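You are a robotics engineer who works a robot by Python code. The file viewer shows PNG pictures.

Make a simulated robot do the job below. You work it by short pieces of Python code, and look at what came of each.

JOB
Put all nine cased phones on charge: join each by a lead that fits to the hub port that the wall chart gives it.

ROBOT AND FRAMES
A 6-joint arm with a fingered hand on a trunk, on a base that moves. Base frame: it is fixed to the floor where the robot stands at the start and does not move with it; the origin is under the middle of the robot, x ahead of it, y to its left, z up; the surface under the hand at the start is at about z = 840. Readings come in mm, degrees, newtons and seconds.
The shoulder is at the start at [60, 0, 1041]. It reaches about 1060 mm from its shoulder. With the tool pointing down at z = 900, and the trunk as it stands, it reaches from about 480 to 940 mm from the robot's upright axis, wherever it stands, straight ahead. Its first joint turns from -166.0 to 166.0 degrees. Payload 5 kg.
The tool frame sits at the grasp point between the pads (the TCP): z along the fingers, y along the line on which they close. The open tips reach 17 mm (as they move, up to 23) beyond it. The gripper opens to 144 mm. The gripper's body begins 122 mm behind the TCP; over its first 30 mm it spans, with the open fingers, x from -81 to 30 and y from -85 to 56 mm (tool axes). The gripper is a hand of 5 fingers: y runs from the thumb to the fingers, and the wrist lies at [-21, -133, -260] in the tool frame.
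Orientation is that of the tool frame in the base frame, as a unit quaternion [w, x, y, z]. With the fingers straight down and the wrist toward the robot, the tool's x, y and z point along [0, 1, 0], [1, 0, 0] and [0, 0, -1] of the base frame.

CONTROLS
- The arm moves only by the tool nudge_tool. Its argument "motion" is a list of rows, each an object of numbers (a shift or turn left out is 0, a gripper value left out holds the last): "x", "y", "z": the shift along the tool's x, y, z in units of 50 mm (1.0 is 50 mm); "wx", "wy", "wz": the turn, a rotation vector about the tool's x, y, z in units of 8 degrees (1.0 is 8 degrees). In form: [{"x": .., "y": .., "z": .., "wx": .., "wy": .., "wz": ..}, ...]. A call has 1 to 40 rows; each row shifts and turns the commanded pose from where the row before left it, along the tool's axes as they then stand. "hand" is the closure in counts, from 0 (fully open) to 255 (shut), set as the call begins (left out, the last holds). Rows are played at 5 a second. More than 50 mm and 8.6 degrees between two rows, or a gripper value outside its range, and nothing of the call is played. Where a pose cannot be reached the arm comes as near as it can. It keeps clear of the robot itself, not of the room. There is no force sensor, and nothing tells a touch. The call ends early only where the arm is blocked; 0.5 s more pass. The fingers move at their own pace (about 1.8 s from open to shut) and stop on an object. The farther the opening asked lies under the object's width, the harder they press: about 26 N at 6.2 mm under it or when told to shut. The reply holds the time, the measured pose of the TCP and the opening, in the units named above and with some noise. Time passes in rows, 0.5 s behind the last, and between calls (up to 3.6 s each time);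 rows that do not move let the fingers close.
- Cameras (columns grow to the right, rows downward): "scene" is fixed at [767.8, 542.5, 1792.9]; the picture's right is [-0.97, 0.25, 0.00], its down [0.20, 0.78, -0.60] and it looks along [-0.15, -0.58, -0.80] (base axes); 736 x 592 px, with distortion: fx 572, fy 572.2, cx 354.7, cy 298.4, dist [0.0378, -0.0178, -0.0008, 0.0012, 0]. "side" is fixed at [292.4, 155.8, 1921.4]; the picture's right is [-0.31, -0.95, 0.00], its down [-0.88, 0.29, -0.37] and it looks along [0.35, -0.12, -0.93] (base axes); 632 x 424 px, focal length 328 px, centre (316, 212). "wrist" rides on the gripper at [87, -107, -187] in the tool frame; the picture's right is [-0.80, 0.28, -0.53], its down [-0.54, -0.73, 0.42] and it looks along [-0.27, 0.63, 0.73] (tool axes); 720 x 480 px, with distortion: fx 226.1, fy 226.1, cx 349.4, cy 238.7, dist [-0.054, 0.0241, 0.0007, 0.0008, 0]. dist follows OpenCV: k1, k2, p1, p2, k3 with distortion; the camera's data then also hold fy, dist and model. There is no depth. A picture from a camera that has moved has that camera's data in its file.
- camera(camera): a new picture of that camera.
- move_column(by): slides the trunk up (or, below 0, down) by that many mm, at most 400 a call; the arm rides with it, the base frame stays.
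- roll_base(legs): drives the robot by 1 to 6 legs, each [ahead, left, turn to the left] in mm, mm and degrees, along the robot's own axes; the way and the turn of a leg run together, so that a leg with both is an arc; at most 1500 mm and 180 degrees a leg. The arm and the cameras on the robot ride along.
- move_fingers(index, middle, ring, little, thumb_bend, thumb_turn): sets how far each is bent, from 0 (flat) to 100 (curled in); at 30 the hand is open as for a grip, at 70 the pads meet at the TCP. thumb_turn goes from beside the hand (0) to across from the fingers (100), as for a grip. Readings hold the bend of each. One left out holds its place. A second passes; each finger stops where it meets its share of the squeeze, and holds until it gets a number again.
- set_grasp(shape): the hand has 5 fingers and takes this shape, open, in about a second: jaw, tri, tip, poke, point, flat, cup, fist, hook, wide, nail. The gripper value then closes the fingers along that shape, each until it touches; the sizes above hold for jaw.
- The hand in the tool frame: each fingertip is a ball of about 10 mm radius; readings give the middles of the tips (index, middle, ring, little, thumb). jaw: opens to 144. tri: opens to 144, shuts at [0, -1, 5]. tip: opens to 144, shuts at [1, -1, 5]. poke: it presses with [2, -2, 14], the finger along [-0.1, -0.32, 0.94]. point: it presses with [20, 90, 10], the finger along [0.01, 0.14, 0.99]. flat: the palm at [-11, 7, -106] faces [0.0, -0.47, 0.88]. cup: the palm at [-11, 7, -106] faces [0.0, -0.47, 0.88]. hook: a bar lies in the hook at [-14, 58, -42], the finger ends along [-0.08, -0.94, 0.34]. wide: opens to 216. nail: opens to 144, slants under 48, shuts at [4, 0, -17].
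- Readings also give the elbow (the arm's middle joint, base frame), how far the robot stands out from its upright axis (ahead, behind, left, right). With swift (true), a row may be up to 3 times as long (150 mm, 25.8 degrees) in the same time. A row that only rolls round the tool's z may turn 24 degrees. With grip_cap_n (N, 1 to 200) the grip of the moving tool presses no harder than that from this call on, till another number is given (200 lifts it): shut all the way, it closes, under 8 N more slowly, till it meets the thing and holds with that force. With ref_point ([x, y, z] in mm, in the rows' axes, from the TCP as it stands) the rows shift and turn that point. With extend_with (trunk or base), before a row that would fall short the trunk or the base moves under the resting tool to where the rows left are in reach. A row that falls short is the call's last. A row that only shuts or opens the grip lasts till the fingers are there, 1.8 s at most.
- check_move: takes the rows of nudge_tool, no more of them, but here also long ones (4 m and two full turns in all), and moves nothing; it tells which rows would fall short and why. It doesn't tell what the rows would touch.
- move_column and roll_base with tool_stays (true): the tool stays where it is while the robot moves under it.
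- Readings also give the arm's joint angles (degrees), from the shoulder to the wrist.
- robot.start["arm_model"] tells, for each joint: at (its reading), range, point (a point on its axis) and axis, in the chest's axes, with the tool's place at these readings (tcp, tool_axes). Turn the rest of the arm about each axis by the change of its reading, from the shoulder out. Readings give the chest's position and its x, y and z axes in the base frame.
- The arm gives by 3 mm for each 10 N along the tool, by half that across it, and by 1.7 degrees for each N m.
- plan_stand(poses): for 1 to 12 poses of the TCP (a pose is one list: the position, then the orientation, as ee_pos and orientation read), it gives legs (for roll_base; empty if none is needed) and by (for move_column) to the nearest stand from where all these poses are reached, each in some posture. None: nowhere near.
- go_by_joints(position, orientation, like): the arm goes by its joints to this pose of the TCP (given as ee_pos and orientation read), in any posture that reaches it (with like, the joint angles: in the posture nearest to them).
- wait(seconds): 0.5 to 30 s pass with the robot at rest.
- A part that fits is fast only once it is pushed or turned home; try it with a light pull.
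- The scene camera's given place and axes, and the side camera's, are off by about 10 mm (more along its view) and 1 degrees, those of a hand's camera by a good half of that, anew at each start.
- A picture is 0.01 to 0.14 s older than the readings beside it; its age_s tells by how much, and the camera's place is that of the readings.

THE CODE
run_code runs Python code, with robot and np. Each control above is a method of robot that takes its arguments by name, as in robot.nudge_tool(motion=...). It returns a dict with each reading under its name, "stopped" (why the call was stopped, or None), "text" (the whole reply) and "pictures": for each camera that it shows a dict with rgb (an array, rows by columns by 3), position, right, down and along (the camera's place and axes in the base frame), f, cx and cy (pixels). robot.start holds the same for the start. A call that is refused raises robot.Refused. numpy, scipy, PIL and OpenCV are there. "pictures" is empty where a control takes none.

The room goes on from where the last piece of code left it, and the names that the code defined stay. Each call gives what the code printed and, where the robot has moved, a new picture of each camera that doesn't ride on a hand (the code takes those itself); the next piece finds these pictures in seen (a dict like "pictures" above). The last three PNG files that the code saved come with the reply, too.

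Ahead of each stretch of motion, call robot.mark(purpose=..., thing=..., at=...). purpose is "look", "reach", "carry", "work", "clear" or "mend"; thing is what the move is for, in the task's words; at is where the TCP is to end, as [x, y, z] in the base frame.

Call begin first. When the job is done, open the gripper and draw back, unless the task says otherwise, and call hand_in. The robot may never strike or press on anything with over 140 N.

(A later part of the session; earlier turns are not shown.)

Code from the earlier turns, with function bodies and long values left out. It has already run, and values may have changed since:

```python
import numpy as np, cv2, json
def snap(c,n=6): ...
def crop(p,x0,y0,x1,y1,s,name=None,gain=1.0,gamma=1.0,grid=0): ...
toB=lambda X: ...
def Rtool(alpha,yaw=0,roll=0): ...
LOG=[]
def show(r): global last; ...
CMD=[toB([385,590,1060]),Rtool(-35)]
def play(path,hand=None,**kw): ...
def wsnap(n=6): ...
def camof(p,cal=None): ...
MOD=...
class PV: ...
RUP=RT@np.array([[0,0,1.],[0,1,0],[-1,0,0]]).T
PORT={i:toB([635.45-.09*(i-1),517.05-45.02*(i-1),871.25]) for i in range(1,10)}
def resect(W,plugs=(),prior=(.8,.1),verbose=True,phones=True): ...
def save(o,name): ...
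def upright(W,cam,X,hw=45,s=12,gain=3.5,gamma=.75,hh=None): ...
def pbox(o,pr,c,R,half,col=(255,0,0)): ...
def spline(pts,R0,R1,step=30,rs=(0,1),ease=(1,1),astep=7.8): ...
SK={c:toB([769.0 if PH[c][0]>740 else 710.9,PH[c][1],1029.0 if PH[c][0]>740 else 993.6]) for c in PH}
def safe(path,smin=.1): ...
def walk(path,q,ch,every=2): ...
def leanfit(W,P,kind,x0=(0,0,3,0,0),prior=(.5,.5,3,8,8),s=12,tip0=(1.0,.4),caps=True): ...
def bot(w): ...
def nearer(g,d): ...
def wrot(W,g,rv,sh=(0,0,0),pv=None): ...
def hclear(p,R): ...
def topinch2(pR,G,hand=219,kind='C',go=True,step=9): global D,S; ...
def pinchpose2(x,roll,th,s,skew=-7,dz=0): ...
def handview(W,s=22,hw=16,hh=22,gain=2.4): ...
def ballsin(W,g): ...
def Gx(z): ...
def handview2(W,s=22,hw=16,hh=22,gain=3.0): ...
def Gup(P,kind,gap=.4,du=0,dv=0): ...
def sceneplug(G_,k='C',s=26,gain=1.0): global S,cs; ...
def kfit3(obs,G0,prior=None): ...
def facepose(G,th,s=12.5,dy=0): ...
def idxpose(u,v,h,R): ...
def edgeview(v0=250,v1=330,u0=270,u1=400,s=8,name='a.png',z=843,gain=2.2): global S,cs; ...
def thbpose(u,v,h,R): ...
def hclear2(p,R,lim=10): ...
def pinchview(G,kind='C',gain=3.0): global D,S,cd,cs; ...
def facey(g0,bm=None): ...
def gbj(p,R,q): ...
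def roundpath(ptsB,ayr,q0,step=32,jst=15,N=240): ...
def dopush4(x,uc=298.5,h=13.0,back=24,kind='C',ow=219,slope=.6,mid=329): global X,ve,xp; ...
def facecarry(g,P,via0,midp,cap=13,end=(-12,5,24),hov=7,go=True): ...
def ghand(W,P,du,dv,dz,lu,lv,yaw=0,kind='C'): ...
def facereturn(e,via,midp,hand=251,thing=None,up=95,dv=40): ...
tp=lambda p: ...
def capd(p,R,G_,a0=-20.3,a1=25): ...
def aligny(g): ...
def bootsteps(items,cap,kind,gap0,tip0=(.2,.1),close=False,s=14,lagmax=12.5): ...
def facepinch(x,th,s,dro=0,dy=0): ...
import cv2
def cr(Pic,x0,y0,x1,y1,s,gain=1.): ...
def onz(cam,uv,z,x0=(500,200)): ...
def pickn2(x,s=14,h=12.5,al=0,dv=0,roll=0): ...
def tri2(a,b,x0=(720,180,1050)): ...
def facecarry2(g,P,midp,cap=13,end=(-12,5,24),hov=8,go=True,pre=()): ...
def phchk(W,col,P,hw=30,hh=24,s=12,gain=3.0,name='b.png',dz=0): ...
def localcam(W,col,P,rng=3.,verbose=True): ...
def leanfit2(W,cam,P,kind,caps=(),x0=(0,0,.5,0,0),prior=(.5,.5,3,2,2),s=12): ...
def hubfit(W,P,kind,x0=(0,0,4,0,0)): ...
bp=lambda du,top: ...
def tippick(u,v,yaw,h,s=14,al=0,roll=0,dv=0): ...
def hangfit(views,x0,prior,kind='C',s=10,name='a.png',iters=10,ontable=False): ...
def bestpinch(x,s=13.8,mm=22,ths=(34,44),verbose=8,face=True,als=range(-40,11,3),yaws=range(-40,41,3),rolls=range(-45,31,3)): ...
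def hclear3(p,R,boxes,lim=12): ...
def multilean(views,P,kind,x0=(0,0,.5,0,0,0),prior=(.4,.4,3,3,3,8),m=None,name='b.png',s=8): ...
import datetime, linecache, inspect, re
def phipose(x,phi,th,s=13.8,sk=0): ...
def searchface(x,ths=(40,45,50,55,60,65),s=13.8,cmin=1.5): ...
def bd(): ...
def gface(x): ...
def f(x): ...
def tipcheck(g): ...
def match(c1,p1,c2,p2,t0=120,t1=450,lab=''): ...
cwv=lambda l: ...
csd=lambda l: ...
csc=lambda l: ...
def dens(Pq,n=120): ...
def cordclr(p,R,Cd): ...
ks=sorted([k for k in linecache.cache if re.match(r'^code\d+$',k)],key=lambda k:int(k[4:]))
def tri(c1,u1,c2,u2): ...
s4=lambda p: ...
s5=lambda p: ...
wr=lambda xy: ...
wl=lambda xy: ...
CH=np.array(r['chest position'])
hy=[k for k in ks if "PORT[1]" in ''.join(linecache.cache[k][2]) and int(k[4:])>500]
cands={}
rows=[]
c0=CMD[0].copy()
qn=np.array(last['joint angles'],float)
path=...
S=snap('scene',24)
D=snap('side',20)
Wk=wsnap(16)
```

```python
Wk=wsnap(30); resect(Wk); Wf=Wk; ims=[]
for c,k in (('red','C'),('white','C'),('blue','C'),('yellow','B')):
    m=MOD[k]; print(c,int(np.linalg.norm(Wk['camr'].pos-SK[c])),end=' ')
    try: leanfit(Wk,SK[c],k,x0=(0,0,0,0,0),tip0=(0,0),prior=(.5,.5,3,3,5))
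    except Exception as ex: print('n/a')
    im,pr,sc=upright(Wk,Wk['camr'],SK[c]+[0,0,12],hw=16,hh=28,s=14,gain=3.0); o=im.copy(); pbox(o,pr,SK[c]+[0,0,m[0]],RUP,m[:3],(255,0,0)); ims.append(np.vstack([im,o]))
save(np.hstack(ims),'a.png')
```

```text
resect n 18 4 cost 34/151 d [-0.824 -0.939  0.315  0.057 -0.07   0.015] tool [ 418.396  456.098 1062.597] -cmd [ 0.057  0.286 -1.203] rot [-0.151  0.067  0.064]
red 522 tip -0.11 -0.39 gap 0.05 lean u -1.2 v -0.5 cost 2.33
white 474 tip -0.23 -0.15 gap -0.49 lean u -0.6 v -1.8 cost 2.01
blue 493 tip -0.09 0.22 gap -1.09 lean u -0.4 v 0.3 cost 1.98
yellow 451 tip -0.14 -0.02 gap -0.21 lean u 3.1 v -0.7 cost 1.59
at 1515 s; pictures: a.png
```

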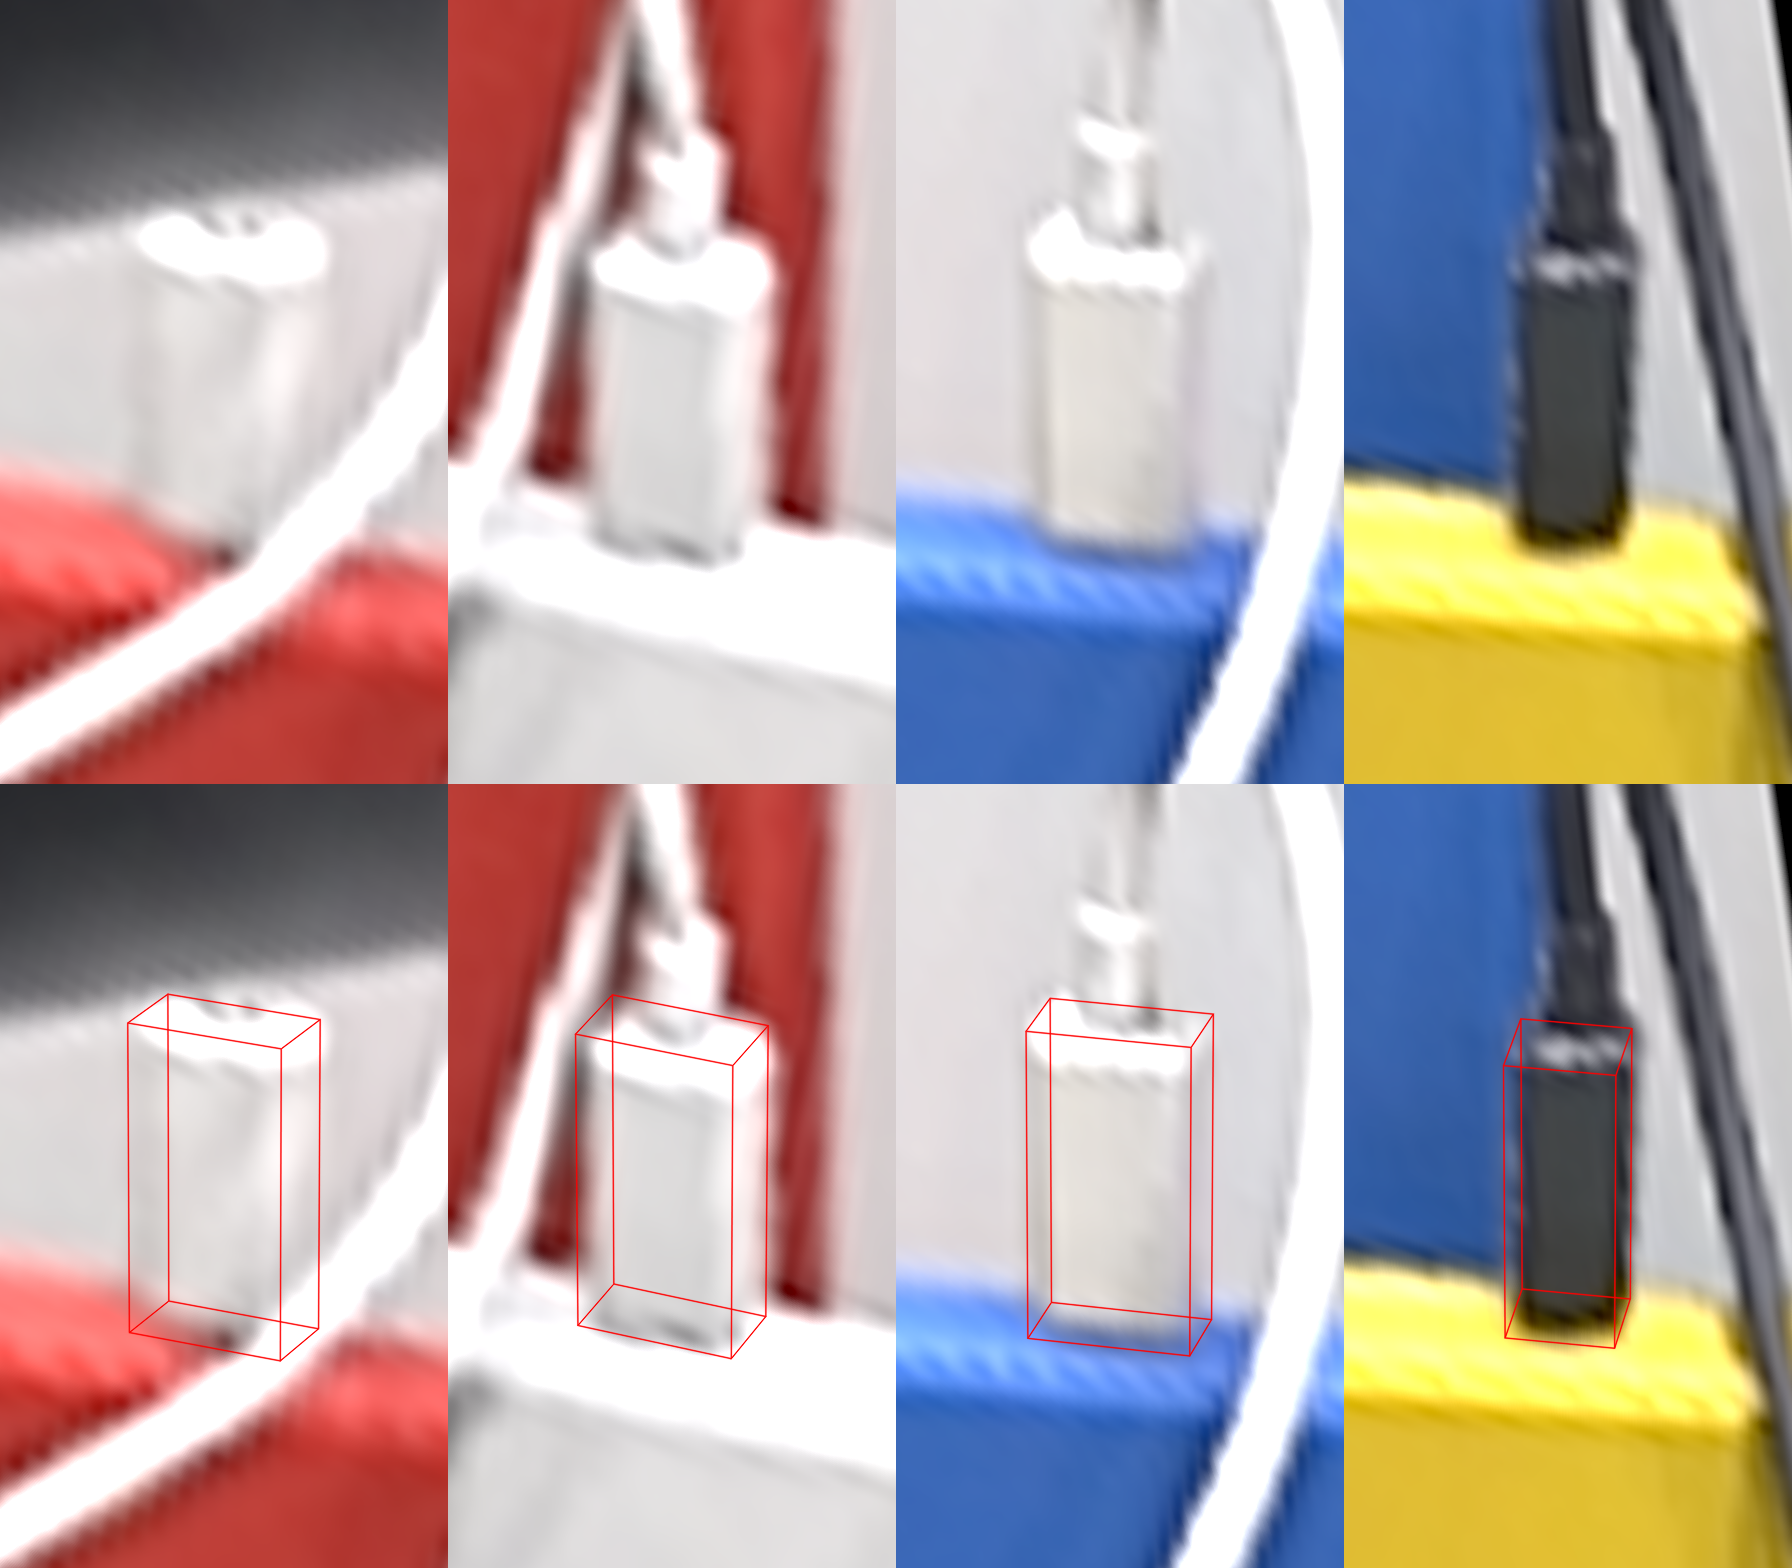

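```python
from PIL import Image
for _c in ["scene","side","wrist"]:
    _r = robot.camera(camera=_c)
    _im = Image.fromarray(_r["pictures"][_c]["rgb"])
    _im = _im.resize((_im.width*2,_im.height*2), Image.LANCZOS)
    _im.save(f"final_{_c}.png")
print(_r["text"][:900])
```

```text
taken
at 1519 s; pictures: final_scene.png, final_side.png, final_wrist.png
```

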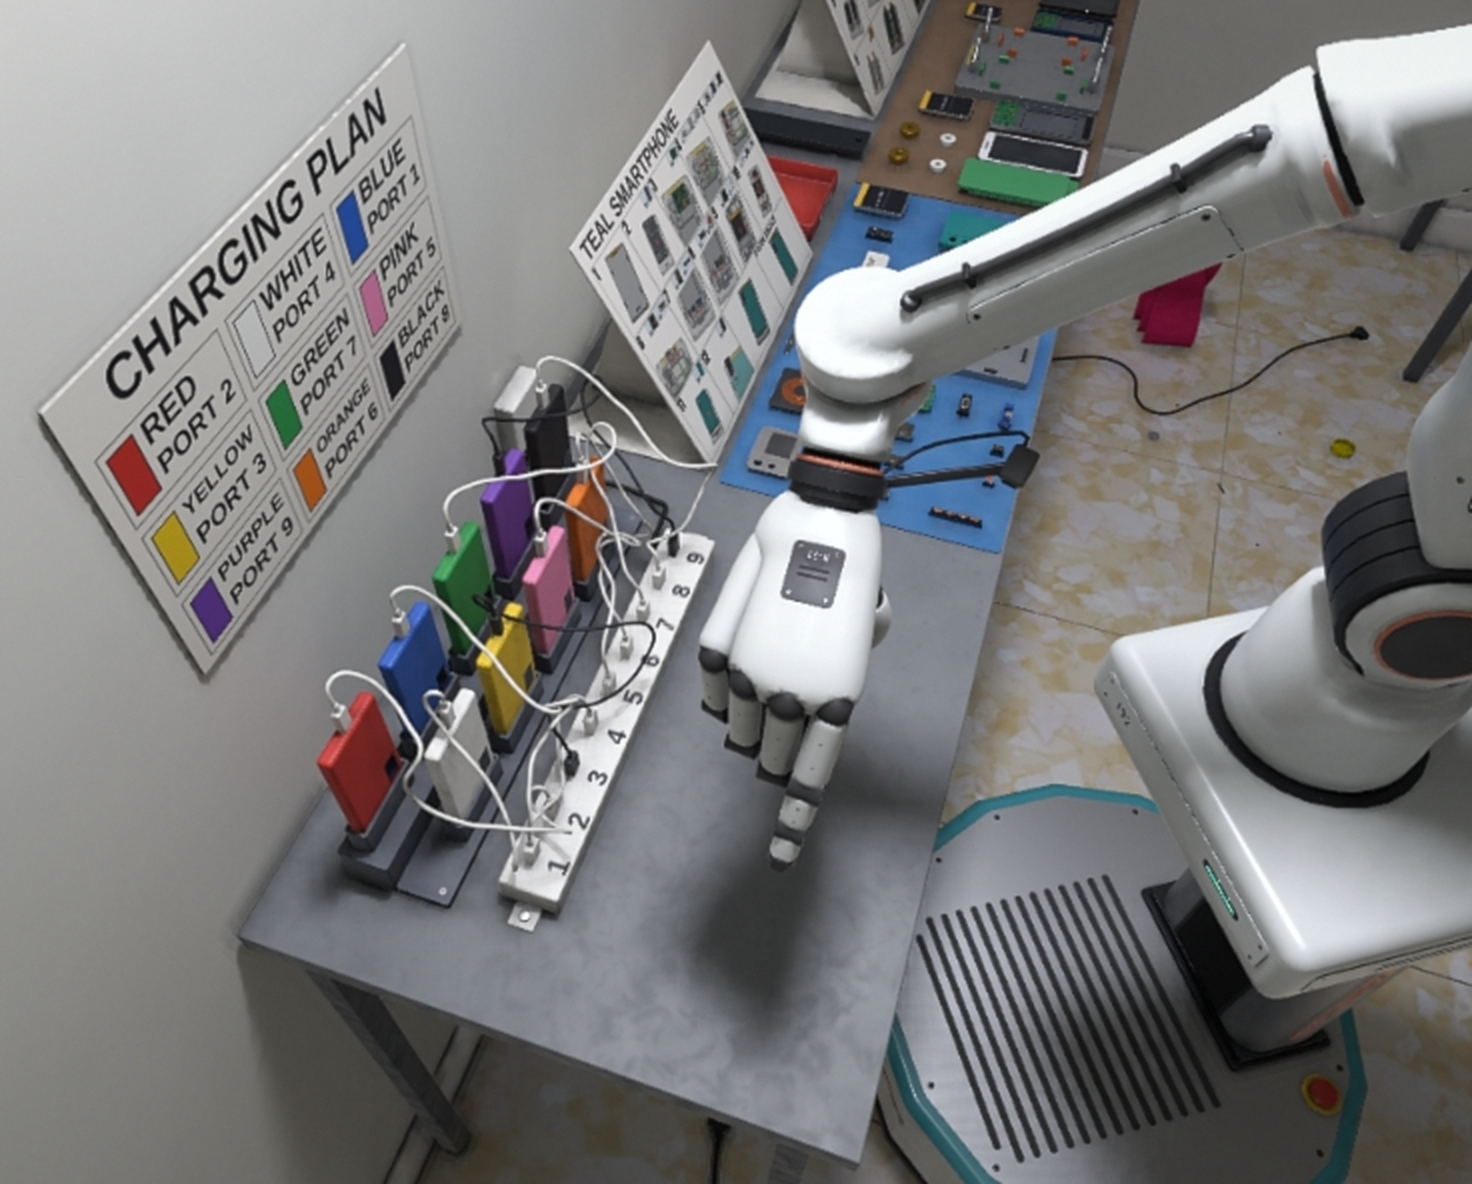

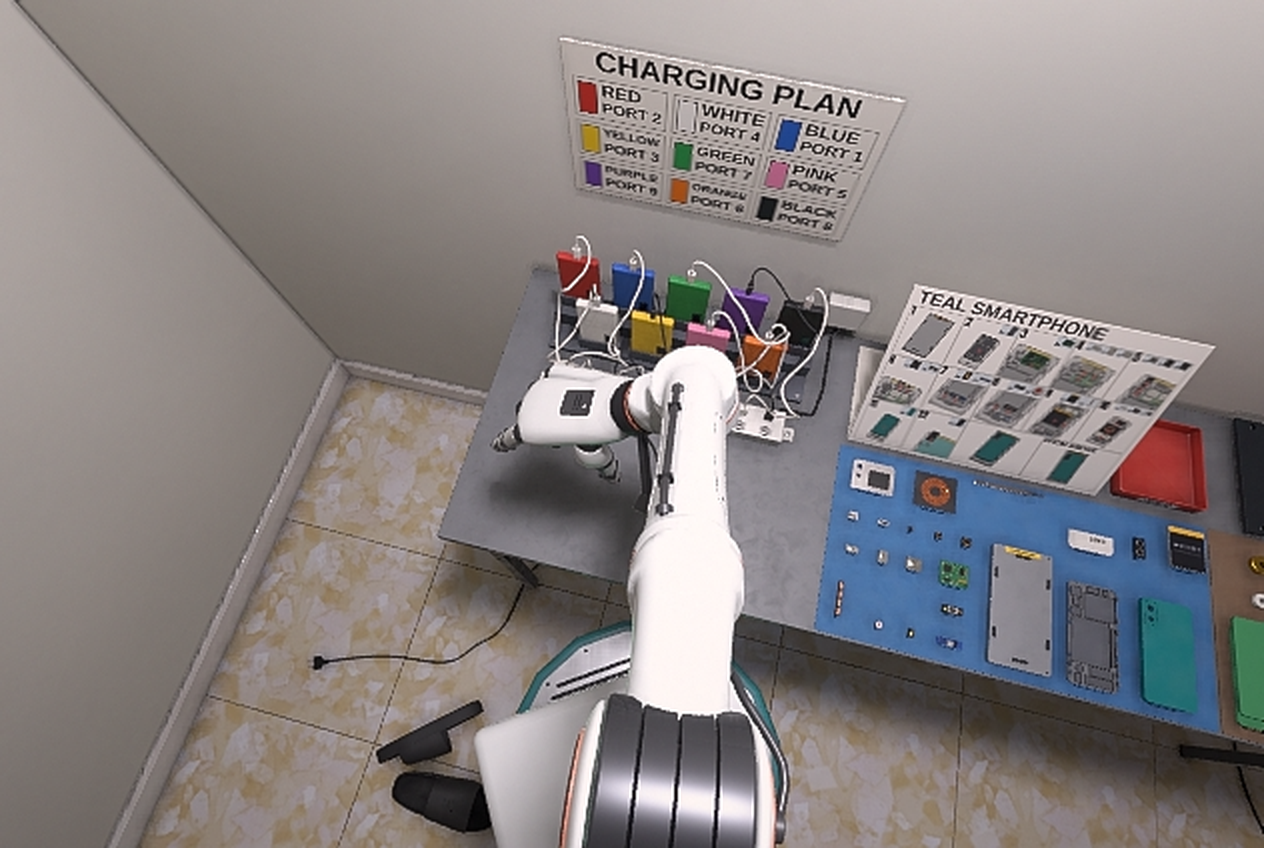

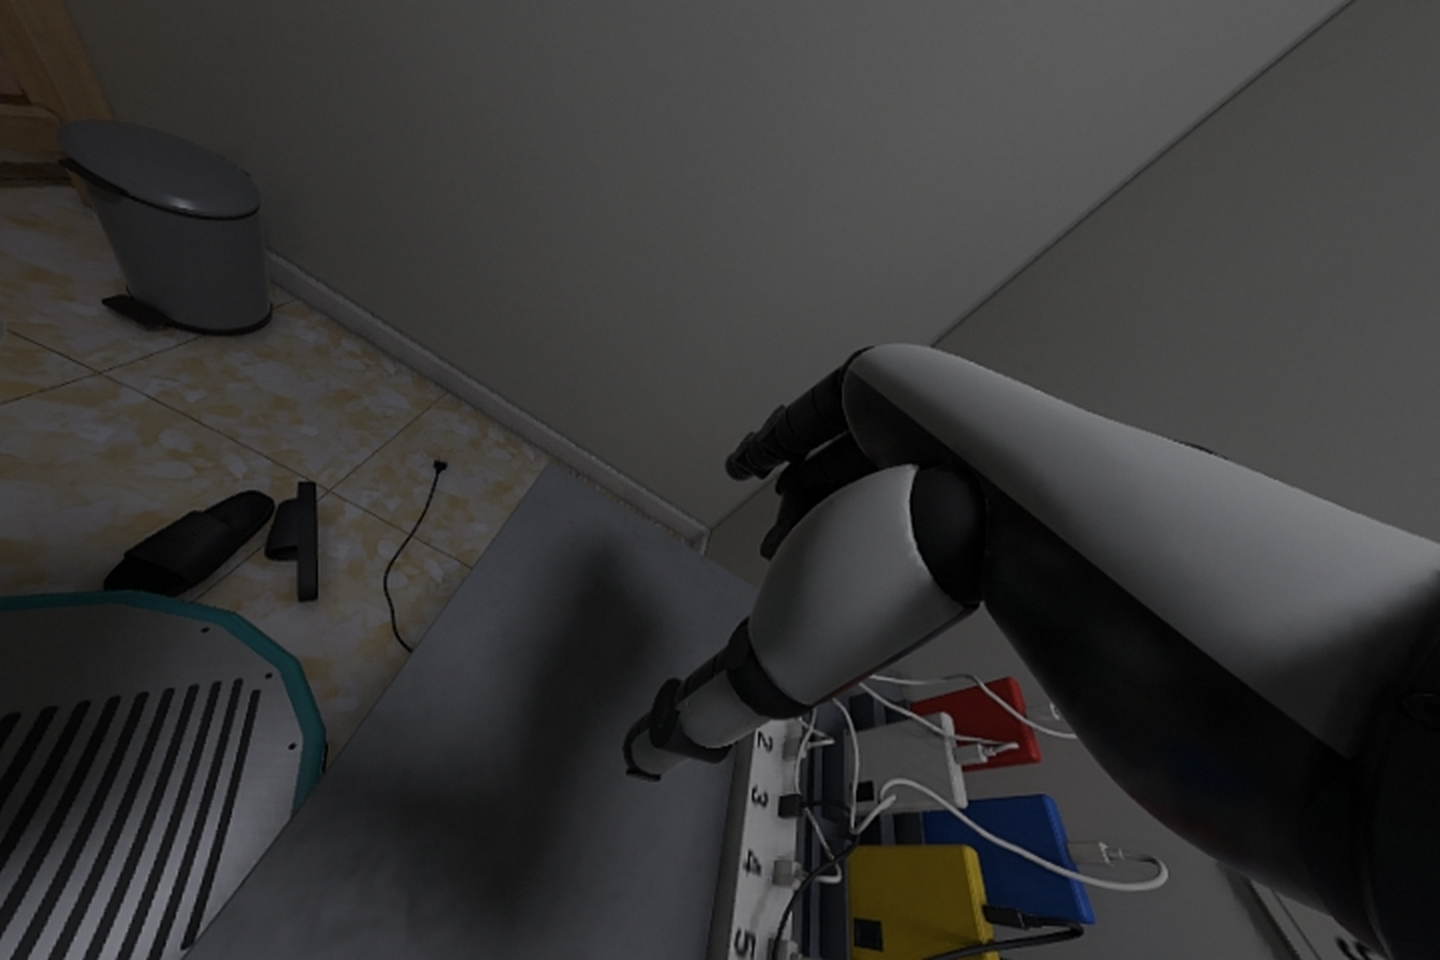

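Request:
hand_in()

```text
Handed in.
```

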